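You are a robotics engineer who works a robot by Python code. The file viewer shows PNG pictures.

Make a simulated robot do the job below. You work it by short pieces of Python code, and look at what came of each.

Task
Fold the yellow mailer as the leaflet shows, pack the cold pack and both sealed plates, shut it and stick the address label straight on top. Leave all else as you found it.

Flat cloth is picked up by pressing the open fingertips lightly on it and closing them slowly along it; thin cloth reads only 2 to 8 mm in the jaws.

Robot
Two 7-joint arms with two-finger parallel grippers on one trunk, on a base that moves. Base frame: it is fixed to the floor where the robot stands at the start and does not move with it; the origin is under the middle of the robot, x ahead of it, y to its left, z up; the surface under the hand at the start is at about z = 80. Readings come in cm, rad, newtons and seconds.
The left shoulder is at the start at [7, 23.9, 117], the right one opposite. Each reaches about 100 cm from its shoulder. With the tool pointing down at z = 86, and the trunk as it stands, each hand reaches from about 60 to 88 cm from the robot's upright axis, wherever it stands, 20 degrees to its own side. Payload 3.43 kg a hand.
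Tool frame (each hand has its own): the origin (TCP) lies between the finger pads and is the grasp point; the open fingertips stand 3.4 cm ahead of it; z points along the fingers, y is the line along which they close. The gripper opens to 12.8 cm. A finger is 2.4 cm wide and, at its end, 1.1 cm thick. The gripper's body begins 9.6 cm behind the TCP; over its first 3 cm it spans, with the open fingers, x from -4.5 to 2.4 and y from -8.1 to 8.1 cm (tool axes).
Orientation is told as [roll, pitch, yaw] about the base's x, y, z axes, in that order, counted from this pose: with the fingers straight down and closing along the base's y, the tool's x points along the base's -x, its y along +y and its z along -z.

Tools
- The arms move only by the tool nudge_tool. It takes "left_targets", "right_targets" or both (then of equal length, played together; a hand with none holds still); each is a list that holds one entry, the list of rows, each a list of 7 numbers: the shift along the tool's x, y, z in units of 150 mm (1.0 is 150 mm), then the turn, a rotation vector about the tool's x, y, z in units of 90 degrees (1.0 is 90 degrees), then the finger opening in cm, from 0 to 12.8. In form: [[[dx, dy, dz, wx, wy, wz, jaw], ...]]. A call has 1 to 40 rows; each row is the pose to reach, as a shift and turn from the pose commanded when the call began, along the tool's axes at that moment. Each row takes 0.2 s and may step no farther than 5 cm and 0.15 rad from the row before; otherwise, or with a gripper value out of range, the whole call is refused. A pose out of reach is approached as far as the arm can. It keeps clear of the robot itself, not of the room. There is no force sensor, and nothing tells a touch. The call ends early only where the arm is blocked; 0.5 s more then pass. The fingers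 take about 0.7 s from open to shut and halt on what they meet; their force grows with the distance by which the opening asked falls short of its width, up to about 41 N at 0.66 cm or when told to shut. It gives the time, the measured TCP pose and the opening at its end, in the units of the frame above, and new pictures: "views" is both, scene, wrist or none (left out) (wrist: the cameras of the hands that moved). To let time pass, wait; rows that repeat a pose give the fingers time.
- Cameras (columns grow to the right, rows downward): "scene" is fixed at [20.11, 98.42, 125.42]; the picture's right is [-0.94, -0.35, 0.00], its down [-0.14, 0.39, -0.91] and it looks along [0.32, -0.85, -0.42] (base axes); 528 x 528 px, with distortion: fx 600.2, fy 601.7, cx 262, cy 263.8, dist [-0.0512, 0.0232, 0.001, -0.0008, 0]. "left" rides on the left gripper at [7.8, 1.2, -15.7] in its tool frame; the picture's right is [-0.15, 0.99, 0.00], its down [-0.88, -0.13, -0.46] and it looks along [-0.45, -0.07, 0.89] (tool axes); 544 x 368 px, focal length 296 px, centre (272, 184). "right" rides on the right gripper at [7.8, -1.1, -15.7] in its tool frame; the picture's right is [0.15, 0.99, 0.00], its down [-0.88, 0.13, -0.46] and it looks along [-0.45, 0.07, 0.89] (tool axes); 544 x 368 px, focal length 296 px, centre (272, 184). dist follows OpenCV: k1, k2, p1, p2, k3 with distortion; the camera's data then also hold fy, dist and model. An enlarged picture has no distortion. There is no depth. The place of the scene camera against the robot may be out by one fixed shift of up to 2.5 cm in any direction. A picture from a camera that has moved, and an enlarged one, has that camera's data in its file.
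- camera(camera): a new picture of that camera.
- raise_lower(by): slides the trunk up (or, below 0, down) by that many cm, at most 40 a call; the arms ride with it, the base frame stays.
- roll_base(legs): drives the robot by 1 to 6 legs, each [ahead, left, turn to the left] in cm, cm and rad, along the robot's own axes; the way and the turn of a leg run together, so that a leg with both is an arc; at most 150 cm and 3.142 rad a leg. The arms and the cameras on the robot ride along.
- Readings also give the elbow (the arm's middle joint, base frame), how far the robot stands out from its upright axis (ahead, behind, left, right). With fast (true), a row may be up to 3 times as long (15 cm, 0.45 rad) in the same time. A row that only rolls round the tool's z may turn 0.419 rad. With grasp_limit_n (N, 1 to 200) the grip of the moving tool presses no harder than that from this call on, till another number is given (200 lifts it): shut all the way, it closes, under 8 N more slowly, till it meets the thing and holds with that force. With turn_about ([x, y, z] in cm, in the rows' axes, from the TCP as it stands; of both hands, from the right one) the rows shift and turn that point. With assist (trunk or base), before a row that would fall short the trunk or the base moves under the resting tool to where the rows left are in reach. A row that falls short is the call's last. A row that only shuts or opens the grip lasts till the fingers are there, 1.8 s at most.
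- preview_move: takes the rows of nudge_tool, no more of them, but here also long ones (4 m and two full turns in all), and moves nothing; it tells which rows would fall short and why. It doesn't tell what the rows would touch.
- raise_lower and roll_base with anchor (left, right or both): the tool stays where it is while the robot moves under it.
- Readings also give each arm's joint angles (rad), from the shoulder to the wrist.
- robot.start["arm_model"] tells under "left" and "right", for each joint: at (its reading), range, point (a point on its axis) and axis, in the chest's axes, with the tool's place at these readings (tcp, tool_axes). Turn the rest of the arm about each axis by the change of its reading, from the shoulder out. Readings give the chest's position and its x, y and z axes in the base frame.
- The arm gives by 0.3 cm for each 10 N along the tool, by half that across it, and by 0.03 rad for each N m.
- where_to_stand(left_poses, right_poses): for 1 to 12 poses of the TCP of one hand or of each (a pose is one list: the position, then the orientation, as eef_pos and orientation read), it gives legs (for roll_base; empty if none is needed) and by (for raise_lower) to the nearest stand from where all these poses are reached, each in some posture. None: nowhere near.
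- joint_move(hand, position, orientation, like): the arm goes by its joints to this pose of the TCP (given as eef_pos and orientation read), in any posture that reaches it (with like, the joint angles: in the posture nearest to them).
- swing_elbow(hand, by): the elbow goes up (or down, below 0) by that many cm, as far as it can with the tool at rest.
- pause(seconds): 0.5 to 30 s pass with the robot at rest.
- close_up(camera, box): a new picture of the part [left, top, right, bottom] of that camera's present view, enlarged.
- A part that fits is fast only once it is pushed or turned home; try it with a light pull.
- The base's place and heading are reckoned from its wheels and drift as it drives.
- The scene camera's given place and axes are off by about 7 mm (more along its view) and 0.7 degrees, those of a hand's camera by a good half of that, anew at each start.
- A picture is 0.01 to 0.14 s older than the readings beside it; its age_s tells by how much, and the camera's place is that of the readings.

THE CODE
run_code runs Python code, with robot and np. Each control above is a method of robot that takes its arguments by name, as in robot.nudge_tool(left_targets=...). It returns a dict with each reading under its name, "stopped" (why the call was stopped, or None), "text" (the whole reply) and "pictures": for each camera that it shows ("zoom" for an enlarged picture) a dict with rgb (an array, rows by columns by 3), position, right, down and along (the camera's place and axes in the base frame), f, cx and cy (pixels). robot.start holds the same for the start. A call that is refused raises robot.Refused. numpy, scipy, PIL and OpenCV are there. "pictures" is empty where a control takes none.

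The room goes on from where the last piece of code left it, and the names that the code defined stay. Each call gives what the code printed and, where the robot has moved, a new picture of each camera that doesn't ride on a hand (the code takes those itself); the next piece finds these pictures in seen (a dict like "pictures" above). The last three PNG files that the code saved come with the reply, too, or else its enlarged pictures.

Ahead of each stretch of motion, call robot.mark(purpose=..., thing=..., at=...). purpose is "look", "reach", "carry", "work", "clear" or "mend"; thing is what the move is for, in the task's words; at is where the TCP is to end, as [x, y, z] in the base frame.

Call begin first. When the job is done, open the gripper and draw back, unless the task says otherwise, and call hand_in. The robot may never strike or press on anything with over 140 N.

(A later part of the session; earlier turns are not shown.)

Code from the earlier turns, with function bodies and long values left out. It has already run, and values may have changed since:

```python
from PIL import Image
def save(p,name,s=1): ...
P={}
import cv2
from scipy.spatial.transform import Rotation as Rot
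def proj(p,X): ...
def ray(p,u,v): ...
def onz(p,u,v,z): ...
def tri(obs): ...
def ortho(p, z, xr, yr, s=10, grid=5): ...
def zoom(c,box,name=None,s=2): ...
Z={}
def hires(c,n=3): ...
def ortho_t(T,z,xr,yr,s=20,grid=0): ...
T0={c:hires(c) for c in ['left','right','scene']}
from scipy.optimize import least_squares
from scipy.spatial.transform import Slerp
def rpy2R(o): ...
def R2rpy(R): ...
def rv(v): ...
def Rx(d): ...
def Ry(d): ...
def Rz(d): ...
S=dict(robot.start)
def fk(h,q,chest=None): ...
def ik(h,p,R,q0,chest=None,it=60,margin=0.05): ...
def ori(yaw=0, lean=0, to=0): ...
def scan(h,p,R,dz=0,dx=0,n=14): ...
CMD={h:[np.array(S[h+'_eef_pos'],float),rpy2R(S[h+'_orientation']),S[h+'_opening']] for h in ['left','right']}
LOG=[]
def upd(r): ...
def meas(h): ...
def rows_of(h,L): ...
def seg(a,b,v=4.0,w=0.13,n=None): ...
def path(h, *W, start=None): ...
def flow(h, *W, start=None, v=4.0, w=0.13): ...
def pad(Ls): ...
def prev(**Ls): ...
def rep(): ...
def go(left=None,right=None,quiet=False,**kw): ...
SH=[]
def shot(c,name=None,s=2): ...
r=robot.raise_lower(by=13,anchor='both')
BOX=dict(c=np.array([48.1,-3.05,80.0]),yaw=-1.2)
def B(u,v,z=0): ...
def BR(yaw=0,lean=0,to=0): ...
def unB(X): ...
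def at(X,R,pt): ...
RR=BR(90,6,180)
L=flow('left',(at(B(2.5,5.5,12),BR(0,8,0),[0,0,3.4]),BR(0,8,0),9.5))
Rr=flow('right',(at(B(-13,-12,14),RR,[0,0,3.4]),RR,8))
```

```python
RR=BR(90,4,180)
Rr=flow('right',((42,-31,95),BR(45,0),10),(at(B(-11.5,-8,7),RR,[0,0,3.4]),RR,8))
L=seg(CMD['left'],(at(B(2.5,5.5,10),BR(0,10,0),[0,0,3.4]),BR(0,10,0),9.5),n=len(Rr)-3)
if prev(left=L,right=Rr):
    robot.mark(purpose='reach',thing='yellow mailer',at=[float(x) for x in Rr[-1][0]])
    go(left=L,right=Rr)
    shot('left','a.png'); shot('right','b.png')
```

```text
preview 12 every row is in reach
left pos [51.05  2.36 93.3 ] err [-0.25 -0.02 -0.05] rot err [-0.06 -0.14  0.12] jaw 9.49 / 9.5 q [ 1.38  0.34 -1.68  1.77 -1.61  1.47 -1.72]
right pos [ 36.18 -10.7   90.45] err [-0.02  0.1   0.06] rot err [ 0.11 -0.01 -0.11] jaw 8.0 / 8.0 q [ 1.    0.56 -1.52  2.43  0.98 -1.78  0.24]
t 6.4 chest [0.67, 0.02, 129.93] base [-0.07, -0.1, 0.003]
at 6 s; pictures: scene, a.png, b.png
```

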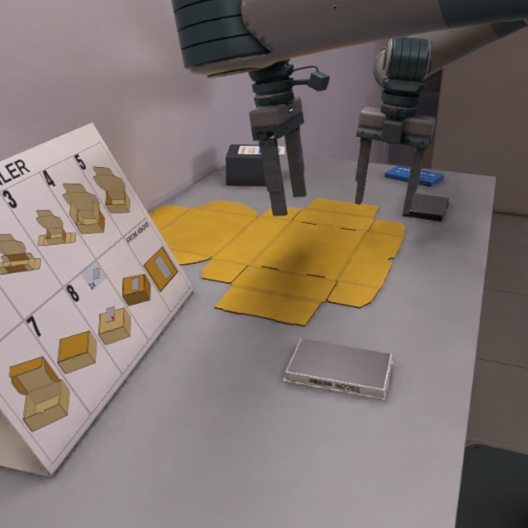

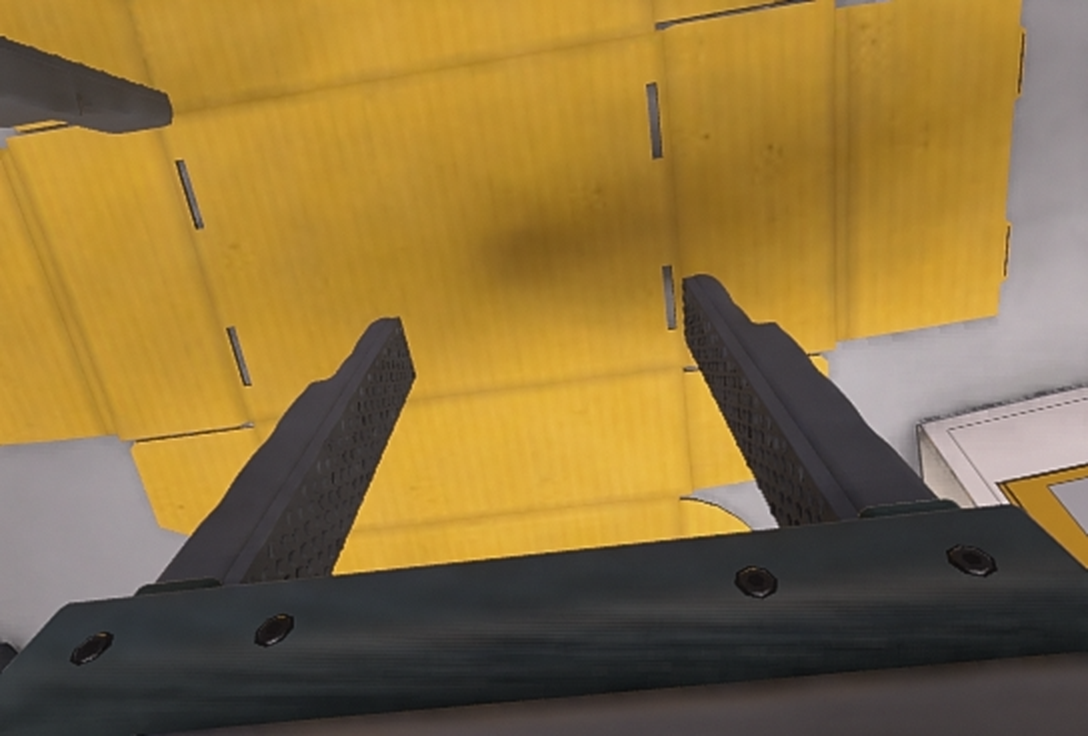

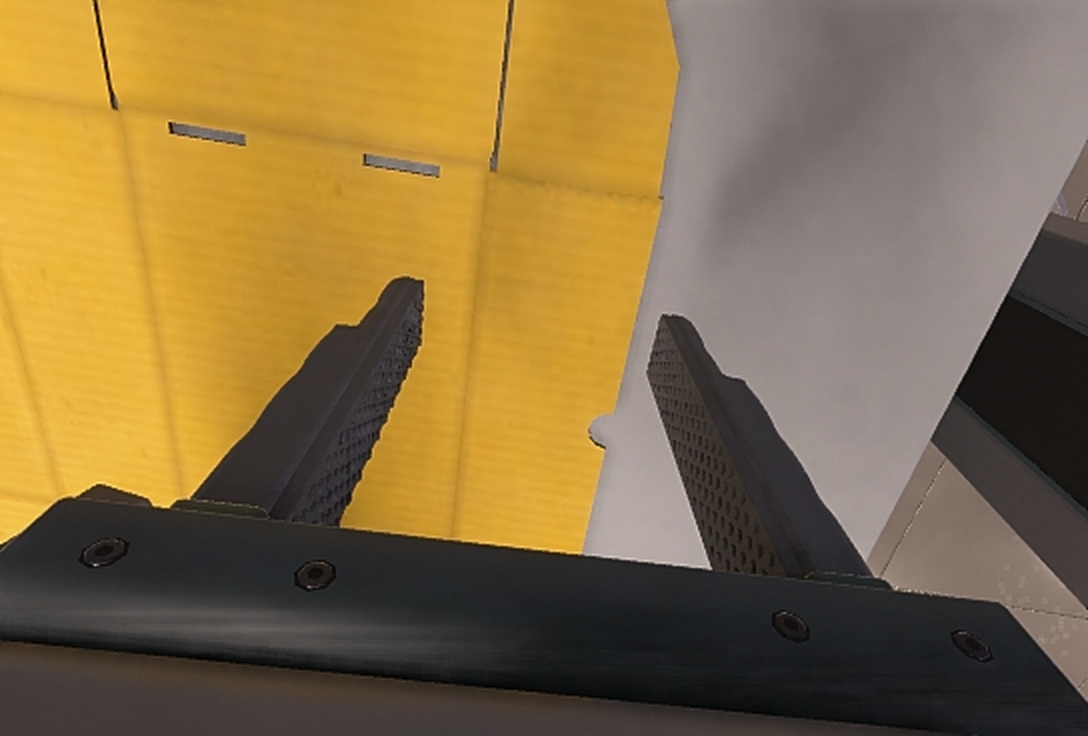

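```python
from scipy import ndimage as ndi
T1={c:hires(c) for c in ['left','right']}
for c in T1:
    for p in T1[c]: p['tool']=meas(c); p['cam']=c
for p in T0['scene']: p['cam']='scene'
def yel(rgb):
    a=rgb.astype(float); return (a[...,0]-a[...,2])/(a[...,0]+a[...,2]+40)
SL={(su,sv):(4.2*su,11.46*sv) for su in(1,-1) for sv in (1,-1)}
def slots(T):
    out={}
    for key,(u,v) in SL.items():
        for p in T:
            c=proj(p,B(u,v,.3)); h,w=p['rgb'].shape[:2]
            if not(0<c[0]<w and 0<c[1]<h): continue
            Y=yel(p['rgb']); m=Y<0.5*np.median(Y[Y>.25]) if (Y>.25).any() else None
            if m is None: continue
            lab,n=ndi.label(m)
            for i in range(1,n+1):
                yy,xx=np.nonzero(lab==i)
                if len(xx)<20 or len(xx)>4000 or xx.min()==0 or yy.min()==0 or xx.max()==w-1 or yy.max()==h-1: continue
                X=np.array([unB(onz(p,a+.5,b+.5,80.3)) for a,b in zip(xx[::3],yy[::3])]); e=np.ptp(X,axis=0); mu=X.mean(0)
                if 2.9<e[0]<3.8 and e[1]<1.2 and abs(mu[0]-u)<1.5 and abs(mu[1]-v)<3:
                    out[key]=(p,xx.mean()+.5,yy.mean()+.5); print(p['cam'],key,mu,e)
    return out
OBS=[]
for T in [T0['left'],T0['right'],T1['left'],T1['right'],T0['scene']]:
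    for k,o in slots(T).items(): OBS.append((('slot',)+k,)+o)
Z['sl']=zoom('scene',[240,140,330,230],'z1.png'); Z['sr']=zoom('scene',[340,140,430,230],'z2.png')
for k in ['sl','sr']: Z[k]['cam']='scene'; Z[k]['tools']={h:meas(h) for h in ['left','right']}
for k,h in [('sl','left'),('sr','right')]:
    tp,tR,j=meas(h); print(k,[(sx,sy,2*proj(Z[k],tp+tR@[1.1*sx,j/2*sy,3.4])) for sx in(1,-1) for sy in (1,-1)])
```

```text
left (1, 1) [ 4.18 11.43  0.3 ] [3.21 0.41 0.  ]
left (1, -1) [  4.23 -11.45   0.3 ] [3.21 0.42 0.  ]
left (-1, -1) [ -4.15 -11.46   0.3 ] [3.24 0.42 0.  ]
right (1, -1) [  4.54 -11.48   0.3 ] [3.1  0.36 0.  ]
right (-1, -1) [ -3.85 -11.53   0.3 ] [3.13 0.32 0.  ]
left (1, 1) [ 4.13 11.44  0.3 ] [3.23 0.44 0.  ]
left (1, -1) [  4.12 -11.37   0.3 ] [3.19 0.38 0.  ]
left (-1, 1) [-4.25 11.43  0.3 ] [3.24 0.44 0.  ]
left (-1, -1) [ -4.23 -11.34   0.3 ] [3.23 0.39 0.  ]
right (1, -1) [  3.83 -11.05   0.3 ] [3.21 0.44 0.  ]
right (-1, -1) [ -4.53 -11.08   0.3 ] [3.23 0.44 0.  ]
sl [(1, 1, array([541.83, 917.03])), (1, -1, array([742.12, 720.69])), (-1, 1, array([401.41, 922.52])), (-1, -1, array([610.3 , 727.34]))]
sr [(1, 1, array([724.04, 861.46])), (1, -1, array([245.7 , 770.11])), (-1, 1, array([700.8 , 904.34])), (-1, -1, array([215.18, 810.59]))]
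at 6 s; pictures: z1.png, z2.png
```

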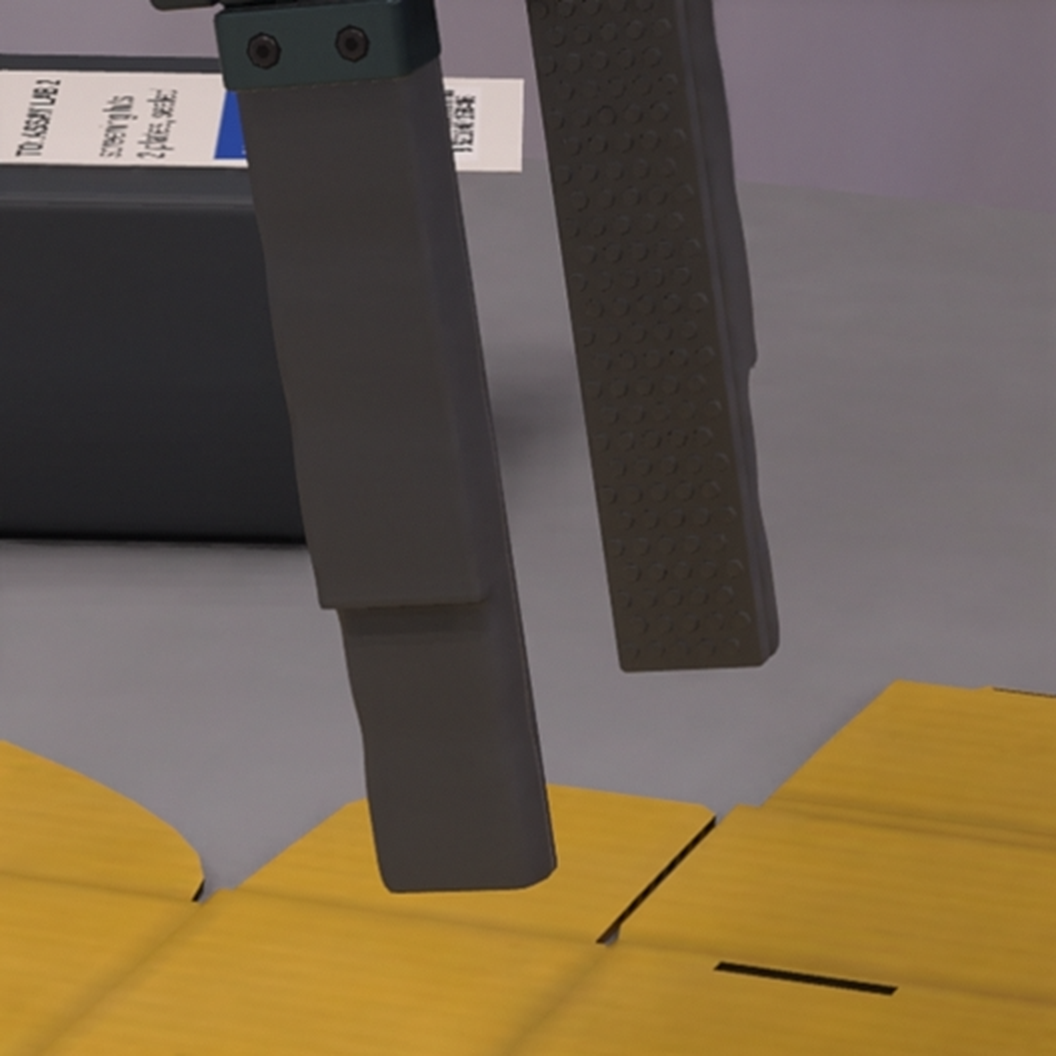

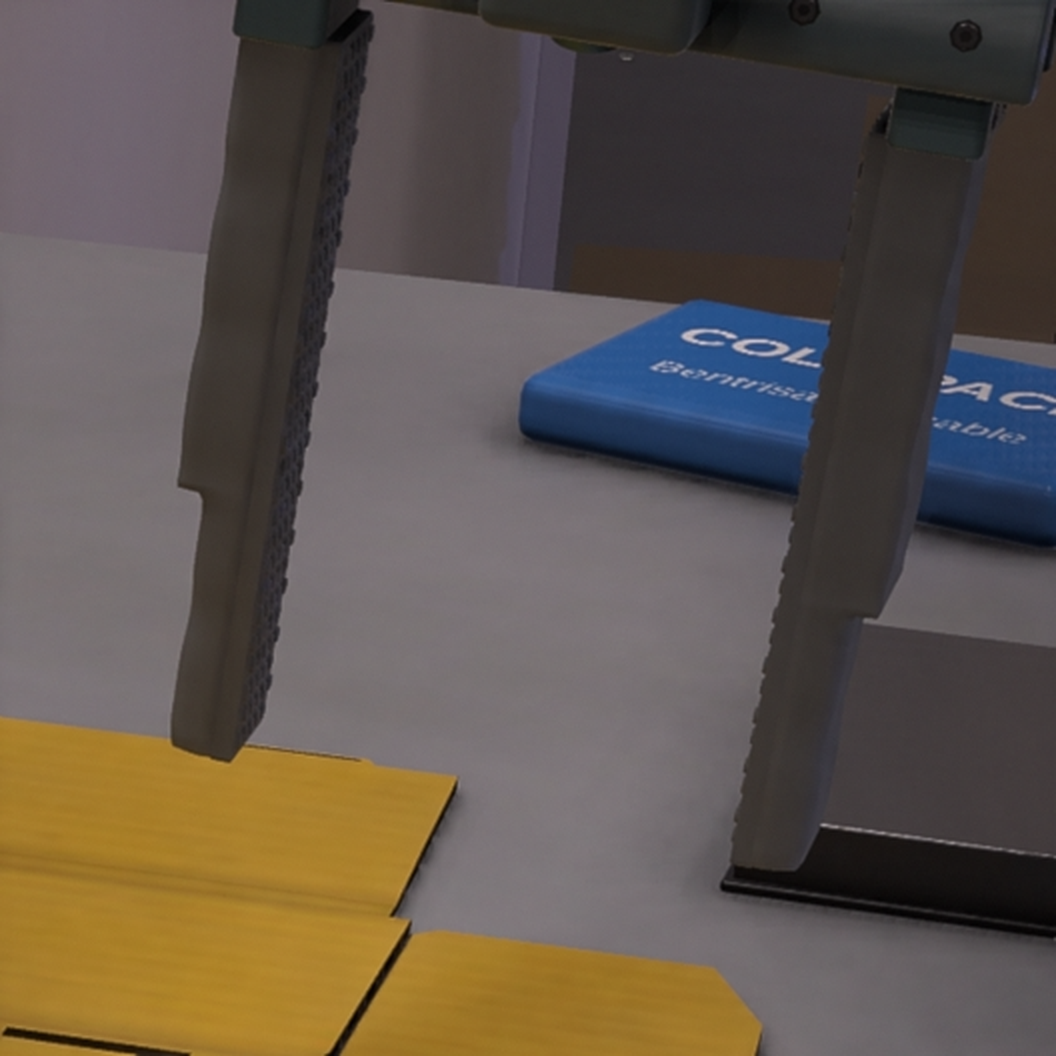

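```python
for k in ['s1','s2','s3','g1','g2','g3']: Z[k]['cam']='scene'
def O(name,k,u,v): OBS.append((name,Z[k],u/2,v/2))
for key,uv in {(1,-1):(596,244),(-1,-1):(795,273),(1,1):(402,467),(-1,1):(632,507)}.items(): O(('slot',)+key,'s1',*uv)
st0={h:(np.array(robot.start[h+'_eef_pos']),rpy2R(robot.start[h+'_orientation']),12.8) for h in ['left','right']}
FO=[]
for k,sx,sy,uv in [('fl1',1,-1,(544,168)),('fl1',-1,-1,(678,606)),('fl2',1,1,(315,156)),('fl2',-1,1,(316,622)),('fr1',1,-1,(604,220)),('fr1',-1,-1,(604,706)),('fr2',1,1,(434,205)),('fr2',-1,1,(299,640))]:
    FO.append((Z[k],Z[k]['tool'],sx,sy,np.array(uv)/2))
for k,tl,sx,sy,uv in [('sl',meas('left'),1,-1,(765,665)),('sl',meas('left'),-1,-1,(621,671)),('sl',meas('left'),1,1,(557,868)),('sr',meas('right'),-1,-1,(231,762)),('sr',meas('right'),1,-1,(263,718)),('sr',meas('right'),-1,1,(731,866)),('g1',st0['left'],1,-1,(665,845)),('g1',st0['left'],-1,-1,(551,835))]:
    FO.append((Z[k],tl,sx,sy,np.array(uv)/2))
PT0={'irf':(-7.3,-27.6),'irb':(7.3,-27.6),'ilb':(7.3,27.6),'olb':(8,19.6),'orf':(-8,-19.6),'dr':(28,-17.6)}
for n,k,uv in [('irf','s1',(950,157)),('irf','l1',(82,141)),('irb','s1',(632,117)),('irb','l1',(302,664)),('ilb','s1',(121,661)),('ilb','l2',(984,462)),('olb','s1',(204,549)),('olb','l2',(676,527)),('orf','s1',(929,222)),('orf','l1',(364,64)),('dr','s1',(134,126)),('dr','l3',(204,556))]: O(n,k,*uv)
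CAL={c:np.zeros(6) for c in ['left','right','scene']}
def cal(p,C=None):
    d=(C or CAL)[p['cam']]; A=np.array([p['right'],p['down'],p['along']]).T; A2=A@rv(d[3:]); q=dict(p)
    q['position']=p['position']+A@d[:3]; q['right'],q['down'],q['along']=A2.T; return q
names=list(PT0)
def unpack(x):
    C={'left':x[:6],'right':x[6:12],'scene':x[12:18]}; return C,x[18:22],x[22:24],x[24:27],x[27:].reshape(-1,2)
def res(x,show=False):
    C,bx,sl,fg,pts=unpack(x); r=[]
    for n,p,u,v in OBS:
        uv=(sl[0]*n[1],sl[1]*n[2]) if isinstance(n,tuple) else pts[names.index(n)]
        X=np.r_[bx[:2],bx[2]]+Rz(bx[3])@np.r_[uv,0]; q=cal(p,C); d=np.linalg.norm(X-q['position'])
        e=(proj(q,X)-[u,v])/q['f']*d; r+=list(e/0.06)
        if show: print(n,p['cam'],e)
    for p,(tp,tR,j),sx,sy,uv in FO:
        X=tp+tR@[fg[0]*sx,(j/2+fg[1])*sy,fg[2]]; q=cal(p,C); d=np.linalg.norm(X-q['position'])
        e=(proj(q,X)-uv)/q['f']*d; r+=list(e/(0.04 if p['cam']!='scene' else .08))
        if show: print('finger',p['cam'],e)
    for c in ['left','right']: r+=list(C[c][:3]/.25)+list(C[c][3:]/.005)
    r+=list(C['scene'][:3]/1.5)+list(C['scene'][3:]/.01)+[(fg[0]-1.15)/.1,fg[1]/.08,(fg[2]-3.38)/.05]
    return np.array(r)
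x0=np.r_[np.zeros(18),48.1,-3.05,80.3,-1.2,4.2,11.45,1.15,0,3.4,np.ravel(list(PT0.values()))]
sol=least_squares(res,x0); C,bx,sl,fg,pts=unpack(sol.x); res(sol.x,True)
sd=np.sqrt(np.diag(np.linalg.inv(sol.jac.T@sol.jac)))
for c in C: print(c,C[c][:3],np.degrees(C[c][3:]))
print(bx,sd[18:22],sl,fg,dict(zip(names,pts))); CAL.update(C)
```

```text
('slot', 1, 1) left [ 0.07 -0.  ]
('slot', 1, -1) left [ 0.01 -0.03]
('slot', -1, -1) left [ 0.01 -0.02]
('slot', 1, -1) right [-0.01  0.  ]
('slot', -1, -1) right [ 0.01 -0.03]
('slot', 1, 1) left [-0.03  0.02]
('slot', 1, -1) left [-0.04  0.03]
('slot', -1, 1) left [-0.04  0.04]
('slot', -1, -1) left [-0.06  0.05]
('slot', 1, -1) right [-0.01  0.02]
('slot', -1, -1) right [-0.02  0.04]
('slot', 1, -1) scene [0.01 0.05]
('slot', -1, -1) scene [-0.01  0.04]
('slot', 1, 1) scene [-0.    0.01]
('slot', -1, 1) scene [0.03 0.02]
irf scene [-0.03  0.06]
irf left [-0.02 -0.  ]
irb scene [ 0.05 -0.02]
irb left [0.02 0.03]
ilb scene [-0.    0.02]
ilb left [-0.01 -0.  ]
olb scene [-0.02 -0.02]
olb left [-0.   -0.02]
orf scene [ 0.02 -0.09]
orf left [ 0.03 -0.  ]
dr scene [-0.01  0.02]
dr left [-0.01 -0.  ]
finger left [ 0.02 -0.03]
finger left [ 0.03 -0.03]
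finger left [-0.01 -0.02]
finger left [-0.01  0.03]
finger right [0. 0.]
finger right [-0.01 -0.06]
finger right [0.02 0.01]
finger right [0.   0.02]
finger scene [-0.01 -0.  ]
finger scene [ 0. -0.]
finger scene [ 0.05 -0.01]
finger scene [-0.07  0.  ]
finger scene [-0.05  0.  ]
finger scene [-0.06 -0.05]
finger scene [ 0.03 -0.03]
finger scene [ 0.05 -0.03]
left [ 0.05 -0.34 -0.09] [ 0.13 -0.14 -0.24]
right [ 0.16 -0.31 -0.11] [ 0.33  0.03 -0.18]
scene [-0.54 -0.49  0.78] [-0.65  0.23 -0.39]
[47.66 -3.07 80.18 -0.95] [0.03 0.04 0.06 0.12] [ 4.19 11.46] [1.18 0.09 3.35] {'irf': array([ -7.27, -27.67]), 'irb': array([  7.44, -27.72]), 'ilb': array([ 7.34, 27.64]), 'olb': array([ 8.09, 19.72]), 'orf': array([ -8.  , -19.64]), 'dr': array([ 28.14, -17.64])}
at 6 s; pictures: none, as the robot has not moved
```

```python
BOX['c']=np.array([47.66,-3.07,79.95]); BOX['yaw']=-1.05
def zoom(c,box,name=None,s=2):
    r=robot.close_up(camera=c,box=[int(b) for b in box]); p=r['pictures']['zoom']; p['cam']=c; p=cal(p)
    if c!='scene': p['tool']=meas(c)
    if name: save(p,name,s)
    return p
def shot(c,name=None,s=2):
    r=robot.camera(camera=c); p=r['pictures'][c]; p['cam']=c; p=cal(p)
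    if c!='scene': p['tool']=meas(c)
    SH.append(p)
    if name: save(p,name,s)
    return p
def orthoB(T,z,ur,vr,s=20):
    us=np.arange(ur[1],ur[0],-1/s); vs=np.arange(vr[1],vr[0],-1/s)
    U,V=np.meshgrid(us,vs,indexing='ij'); W=np.stack([U,V,np.full_like(U,z)],-1)@Rz(BOX['yaw']).T+BOX['c']
    im=np.zeros(U.shape+(3,),np.uint8)
    for p in T:
        uv=(proj(p,W)-.5).astype(np.float32); h,w=p['rgb'].shape[:2]
        m=(uv[...,0]>1)&(uv[...,0]<w-2)&(uv[...,1]>1)&(uv[...,1]<h-2)
        o=cv2.remap(p['rgb'],uv[...,0],uv[...,1],cv2.INTER_CUBIC); im[m]=o[m]
    for x in np.arange(np.ceil(ur[0]),ur[1]):
        r=int(round((ur[1]-x)*s)); cv2.line(im,(0,r),(10 if x%5 else 20,r),(255,0,0),1)
        if x%5==0: cv2.putText(im,'%g'%x,(22,r+4),0,.45,(255,0,0),1)
    for y in np.arange(np.ceil(vr[0]),vr[1]):
        c=int(round((vr[1]-y)*s)); cv2.line(im,(c,0),(c,10 if y%5 else 20),(255,0,0),1)
        if y%5==0: cv2.putText(im,'%g'%y,(c-8,32),0,.45,(255,0,0),1)
    return im
Image.fromarray(orthoB([cal(p) for p in T0['scene']],.23,(-20,42),(-30,30))).save('a.png')
Image.fromarray(orthoB([cal(p) for p in T1['right']],.23,(-20,20),(-20,10),30)).save('b.png')
Image.fromarray(orthoB([cal(p) for p in T0['left']],.23,(-10,35),(-30,30))).save('c.png')
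```

```text
at 6 s; pictures: a.png, b.png, c.png
```

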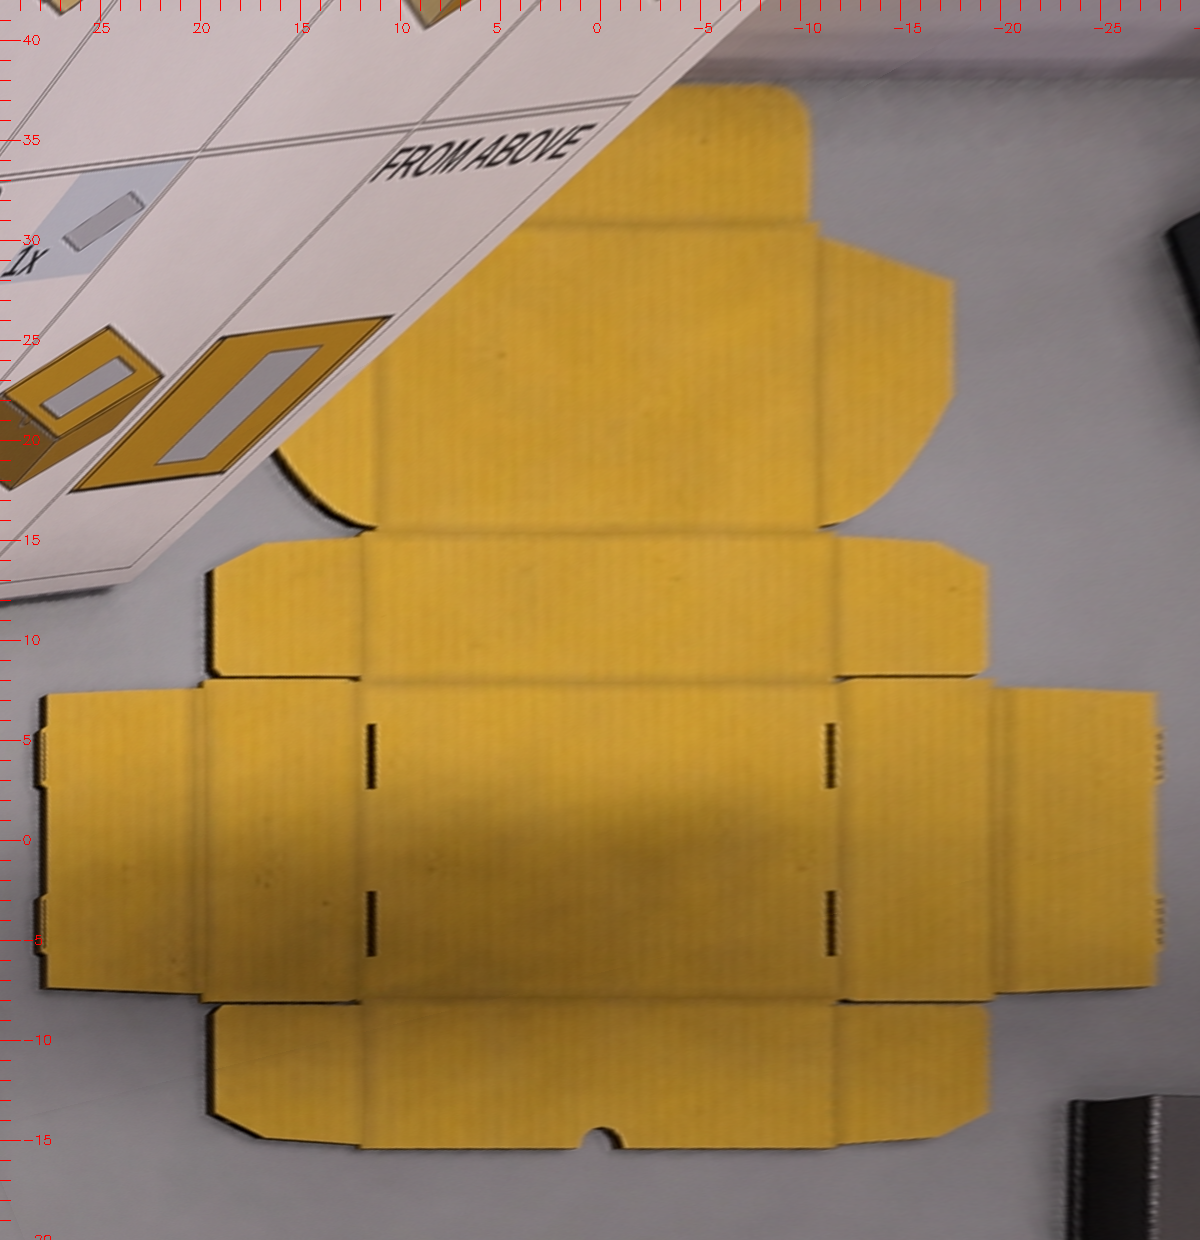

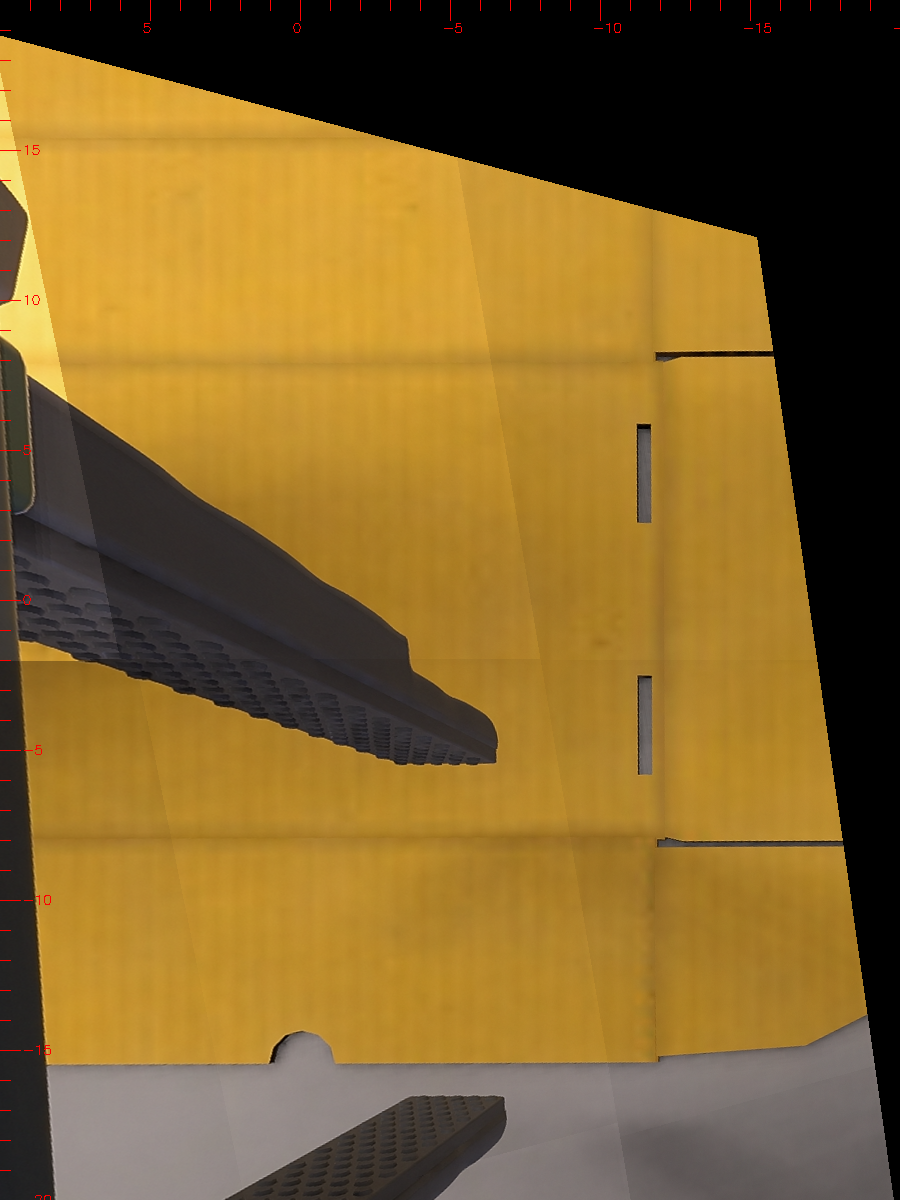

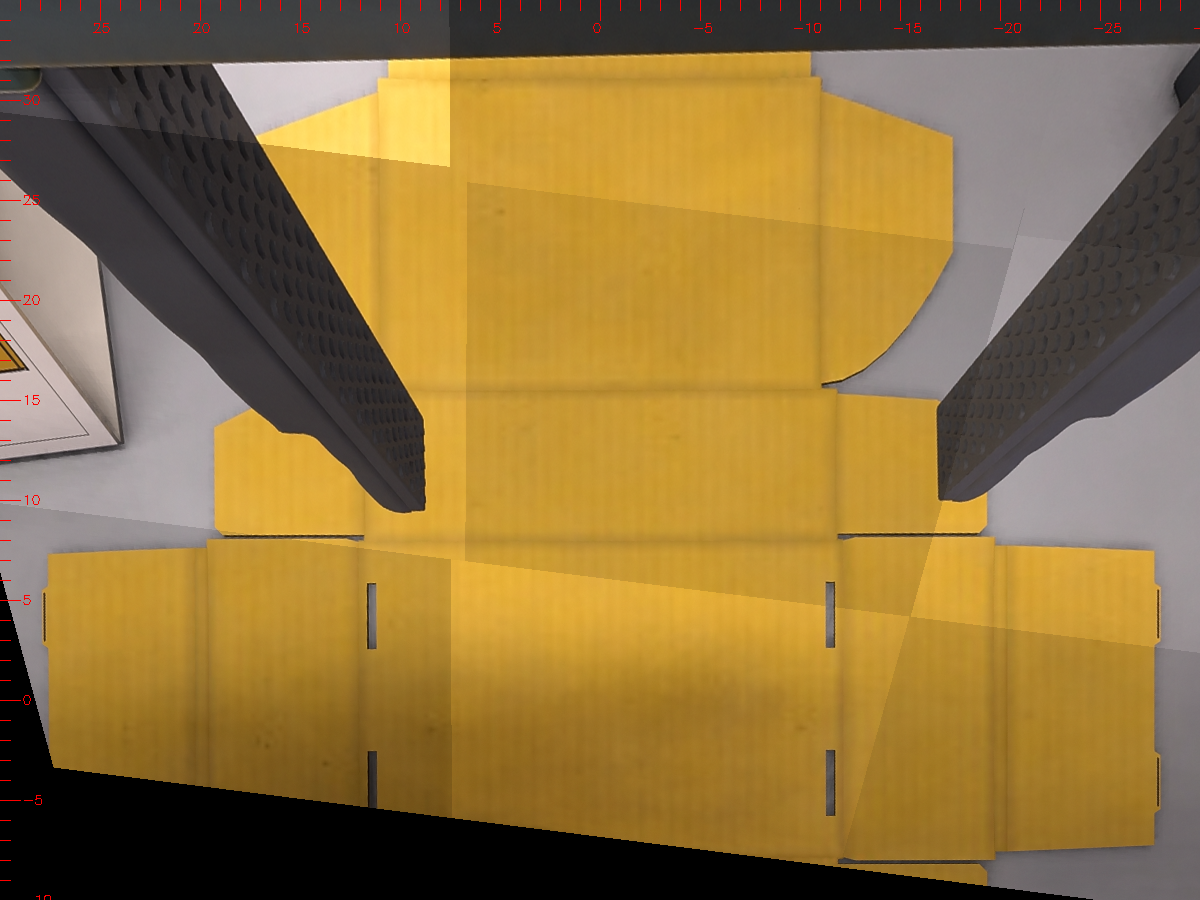

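```python
TZ=3.37
def tipB(h,pt):
    p,R,j=meas(h); return unB(p+R@np.array(pt,float))
RL=BR(0,18,0); RR=BR(90,4,180)
pl=at(B(3.0,5.5,0.2),RL,[-1.15,0,TZ])
pr=at(B(-15.95,-7,0.05),RR,[0,4,TZ])
L=path('left',(pl+[0,0,1.2],RL,9.5,3),(pl,RL,9.5,.6))
Rr=path('right',(pr+[0,0,1.2],RR,8,2),(pr,RR,8,.6))
if prev(left=L,right=Rr):
    robot.mark(purpose='reach',thing='front wall of the mailer',at=[float(x) for x in pr])
    go(left=L,right=Rr)
    print(tipB('left',[-1.15,4.75,TZ]),tipB('left',[-1.15,-4.75,TZ]),tipB('right',[0,4,TZ]))
    zoom('scene',[330,190,420,280],'a.png'); zoom('right',[280,120,400,220],'b.png'); zoom('scene',[240,200,330,290],'c.png')
```

```text
preview 6 every row is in reach
left pos [50.48  2.48 83.96] err [-0.23  0.1   0.25] rot err [ 0.1  -0.24 -0.07] jaw 9.49 / 9.5 q [ 1.23  0.29 -1.72  1.55 -1.6   1.42 -1.9 ]
right pos [35.33 -9.82 83.86] err [-0.01  0.03  0.22] rot err [ 0.11 -0.01 -0.26] jaw 8.0 / 8.0 q [ 0.89  0.54 -1.61  2.32  0.81 -1.69  0.19]
t 8.1 chest [0.65, 0.03, 129.94] base [-0.07, -0.1, 0.003]
[ 2.79 10.36  0.46] [2.78 0.86 0.44] [-15.96  -6.95   0.27]
at 8 s; pictures: scene, a.png, b.png, c.png
```

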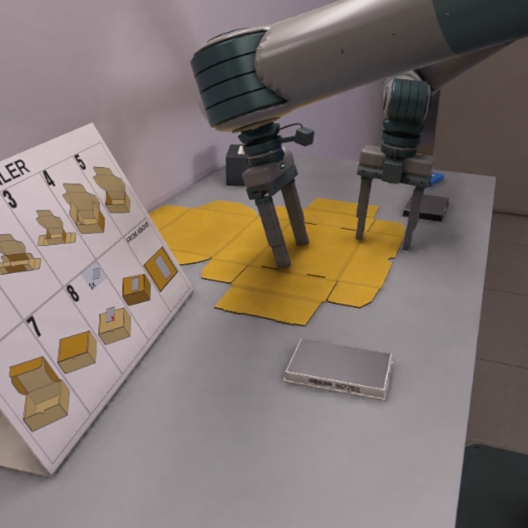

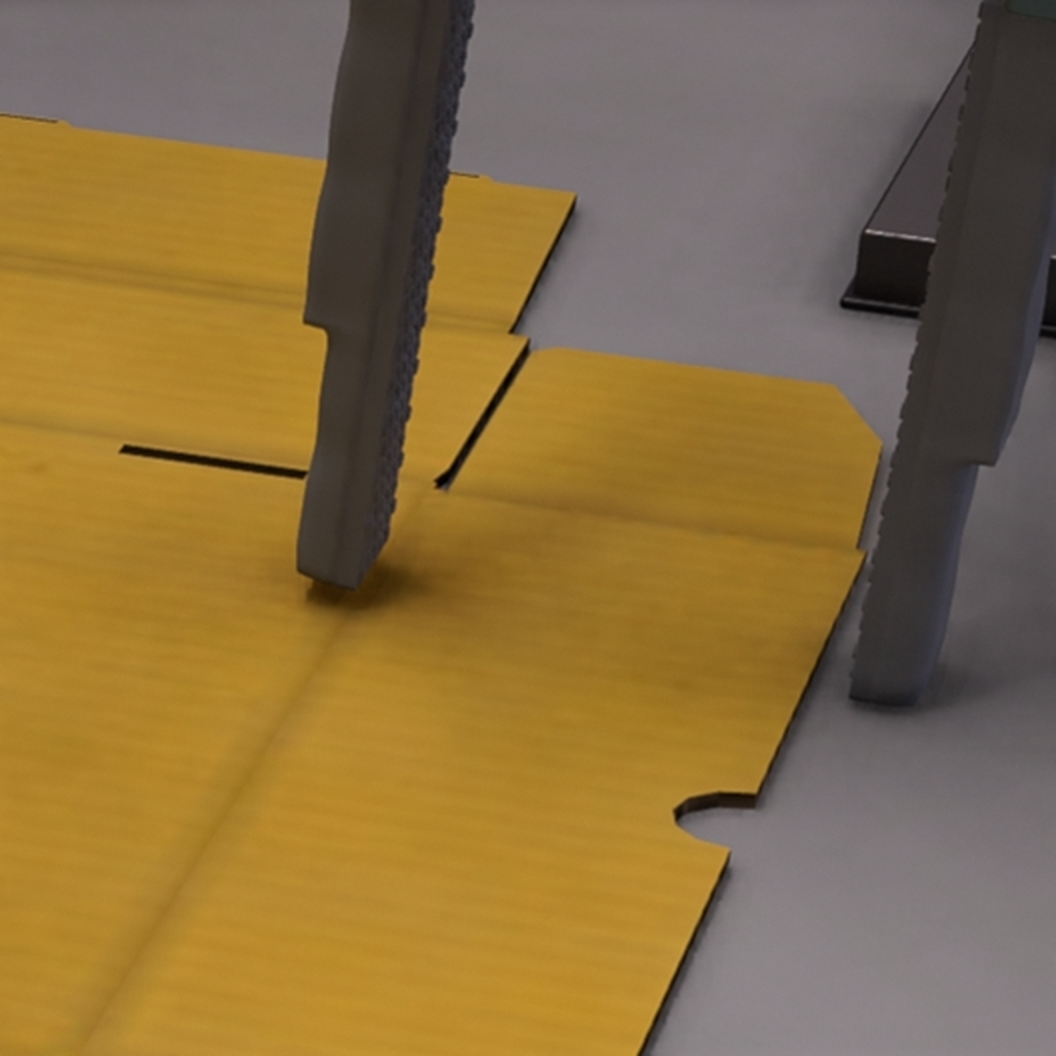

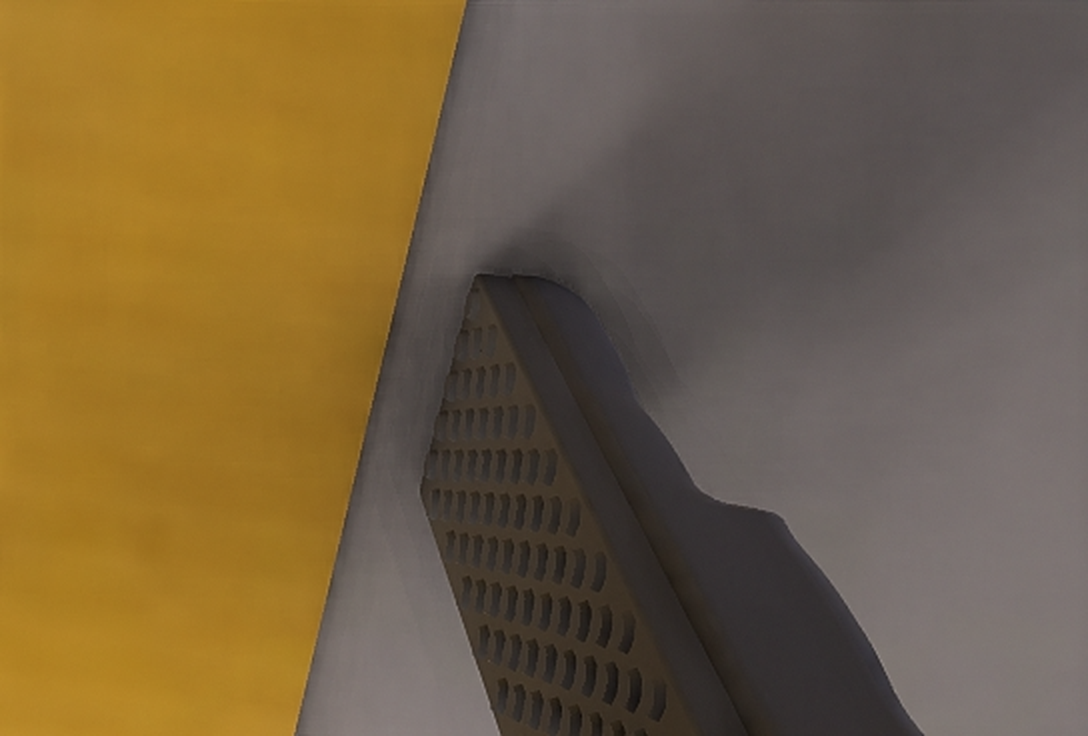

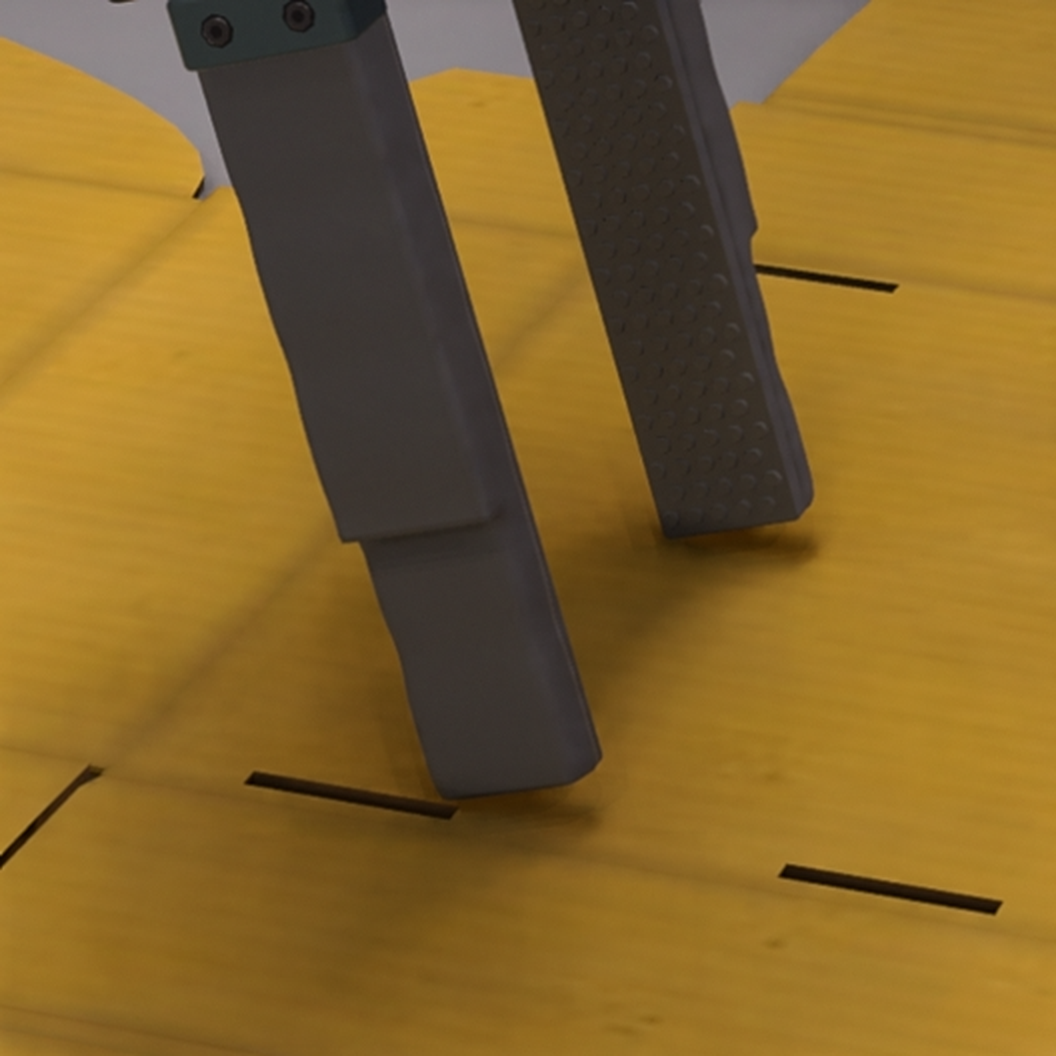

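```python
r=robot.camera(camera='left'); print(r['text']); print(r.keys())
p=r['pictures']['left']; print(p['position'],p['along'])
tp,tR,j=meas('left'); print(tR.T@(p['position']-tp))
zl=zoom('left',[170,130,260,200],'a.png'); 
z=zoom('scene',[380,225,425,270],'b.png')
print(LOG[-1])
```

```text
taken
dict_keys(['stopped', 'text', 'taken', 'pictures'])
[ 48.04   3.62 101.17] [ 0.16 -0.07 -0.99]
[  7.59   1.12 -15.64]
time: 8.1
left_eef_pos: [50.48, 2.48, 83.96]
left_orientation: [0.002, 0.31, -0.019]
left_opening: 9.49
left_joint angles: [1.234, 0.29, -1.719, 1.55, -1.597, 1.419, -1.895]
left_elbow: [46.56, 33.07, 115.62]
right_eef_pos: [35.33, -9.82, 83.86]
right_orientation: [-0.07, -0.002, 1.548]
right_opening: 8.0
right_joint angles: [0.894, 0.543, -1.607, 2.321, 0.808, -1.691, 0.194]
right_elbow: [36.86, -43.5, 106.09]
left joints allow a turn about the tool's z of: [1.047, -4.887]
right joints allow a turn about the tool's z of: [3.142, -3.84]
trunk travel left (down, up): [-78.0, 16.0]
robot x, y, heading: [-0.07, -0.1, 0.003]
stands out: [63.6, 29.9, 40.2, 50.0]
chest position: [0.65, 0.03, 129.94]
chest axes: [[1.0, 0.0, -0.0038], [0.0, 1.0, 0.0004], [0.0038, -0.0004, 1.0]]
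at 8 s; pictures: a.png, b.png
```

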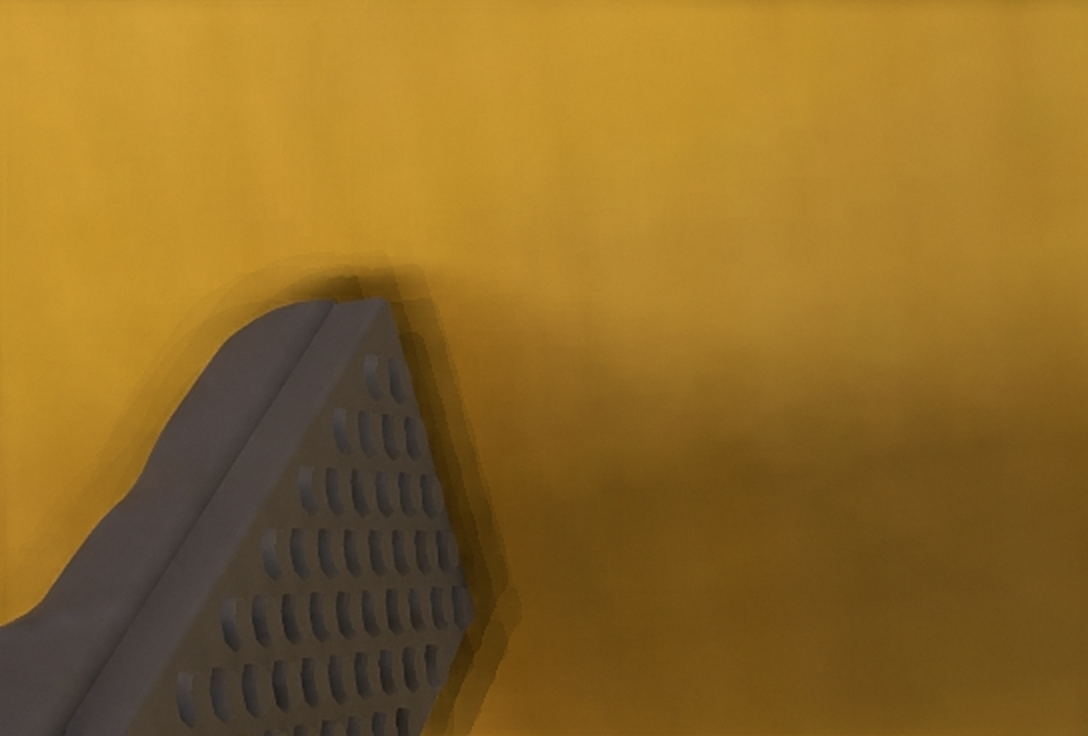

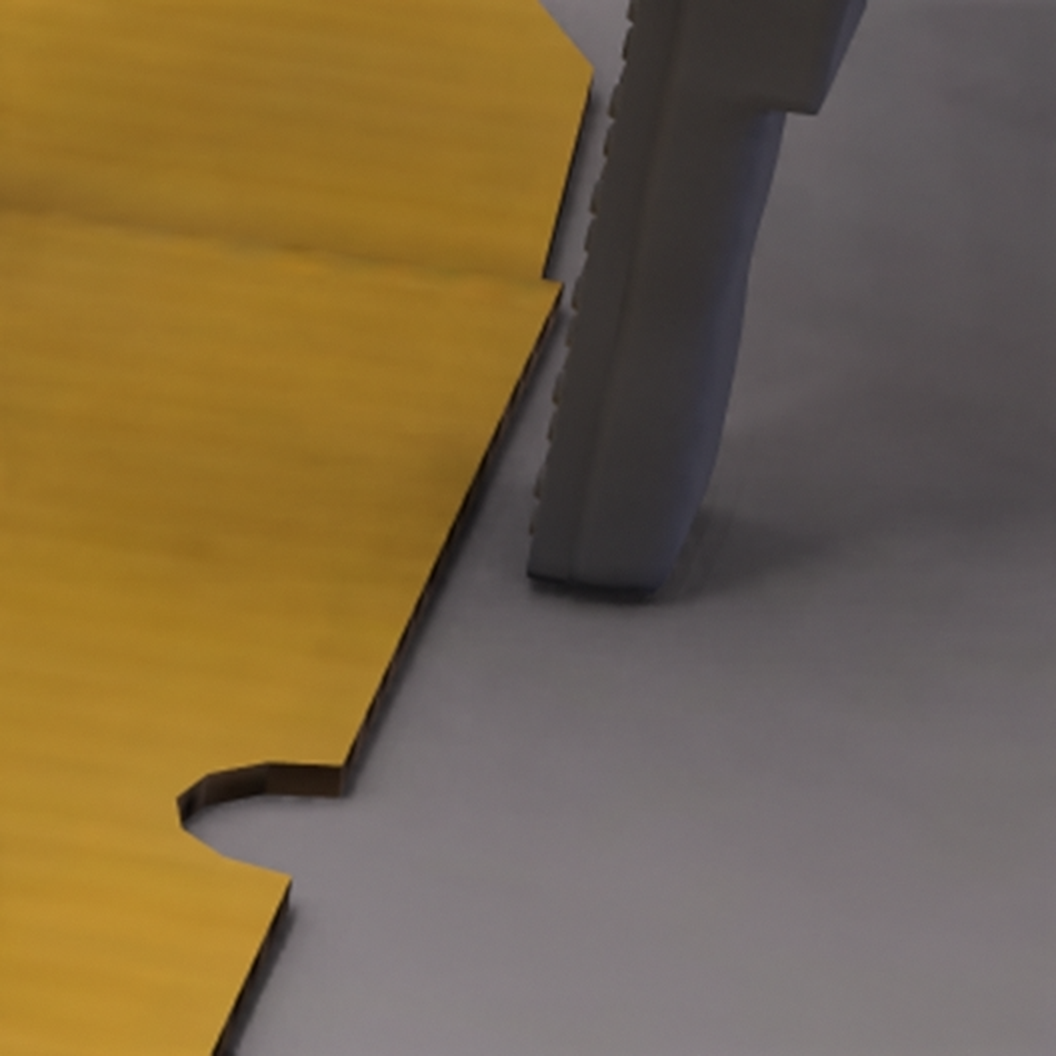

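```python
BOX['c'][2]=80.08
p=CMD['right'][0]+[0,0,0.16]
robot.mark(purpose='work',thing='front wall of the mailer',at=[float(x) for x in p])
go(right=[(p,RR,8),(p,RR,5)]+[(p,RR,5)]*2,grasp_limit_n=4)
print(tipB('right',[0,S['right_opening']/2,TZ]))
z=zoom('scene',[380,225,425,270],'b.png')
```

```text
left pos [50.45  2.47 83.96] err [-0.26  0.09  0.25] rot err [ 0.11 -0.13 -0.07] jaw 9.49 / 9.5 q [ 1.23  0.29 -1.72  1.55 -1.6   1.42 -1.89]
right pos [35.37 -9.79 83.98] err [0.03 0.06 0.18] rot err [-0.17  0.05 -0.26] jaw 5.01 / 5 q [ 0.9   0.54 -1.61  2.33  0.81 -1.7   0.2 ]
t 10.7 chest [0.65, 0.03, 129.93] base [-0.07, -0.1, 0.003]
[-14.43  -6.94   0.37]
at 11 s; pictures: scene, b.png
```

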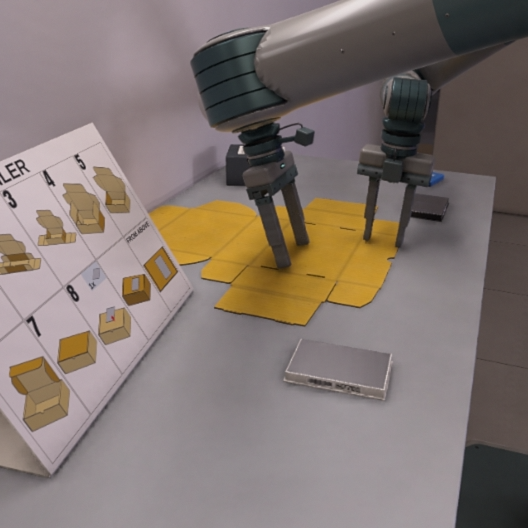

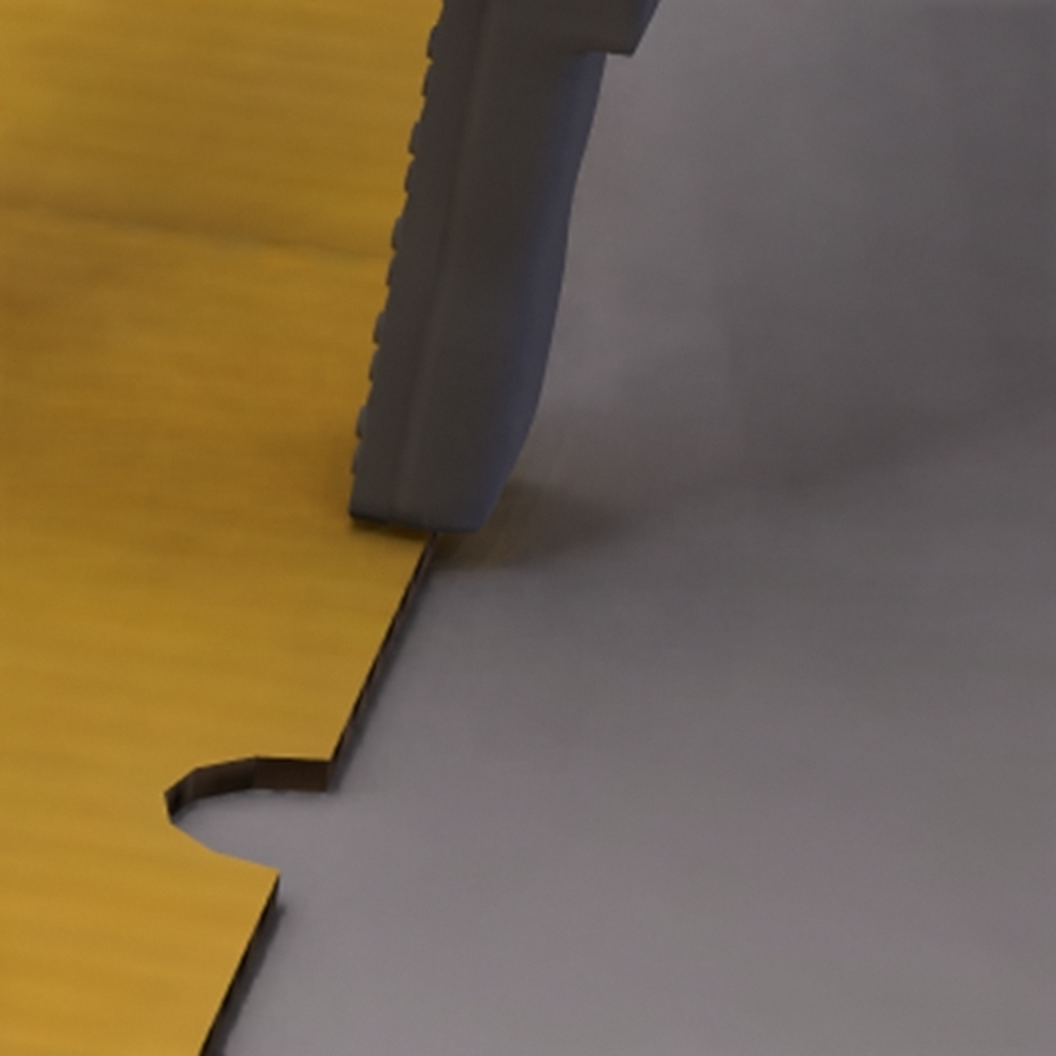

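```python
pl=CMD['left'][0]+[0,0,-0.2]; p=CMD['right'][0].copy()
robot.mark(purpose='mend',thing='front wall of the mailer',at=[float(x) for x in p+[0,0,-.35]])
go(left=[(pl,RL,9.5)],right=[(p+[0,0,.15],RR,8),(p+[0,0,.15],RR,8),(p+[0,0,.15],RR,8),(p+[0,0,-.35],RR,8),(p+[0,0,-.35],RR,8)],grasp_limit_n=200)
print(tipB('left',[-1.15,4.75,TZ]),tipB('left',[-1.15,-4.75,TZ]),tipB('right',[0,4,TZ]))
z=zoom('scene',[380,225,425,270],'b.png')
for c in ['left','right']:
    p=robot.camera(camera=c)['pictures'][c]; tp,tR,j=meas(c); print(c,p['position'],tR.T@(p['position']-tp))
```

```text
left pos [50.45  2.47 83.95] err [-0.26  0.09  0.44] rot err [ 0.11 -0.13 -0.07] jaw 9.49 / 9.5 q [ 1.23  0.29 -1.72  1.55 -1.59  1.42 -1.9 ]
right pos [35.3  -9.8  83.83] err [-0.04  0.05  0.38] rot err [-0.05  0.22 -0.37] jaw 7.99 / 8 q [ 0.9   0.54 -1.61  2.32  0.81 -1.69  0.19]
t 11.8 chest [0.36, 0.04, 129.92] base [-0.07, -0.1, 0.003]
[ 2.75 10.35  0.32] [2.74 0.85 0.3 ] [-16.    -6.93   0.12]
left [ 48.03   3.6  101.16] [  7.61   1.12 -15.63]
right [ 35.4 -17.5  99.5] [  7.71  -1.32 -15.61]
at 12 s; pictures: scene, b.png
```

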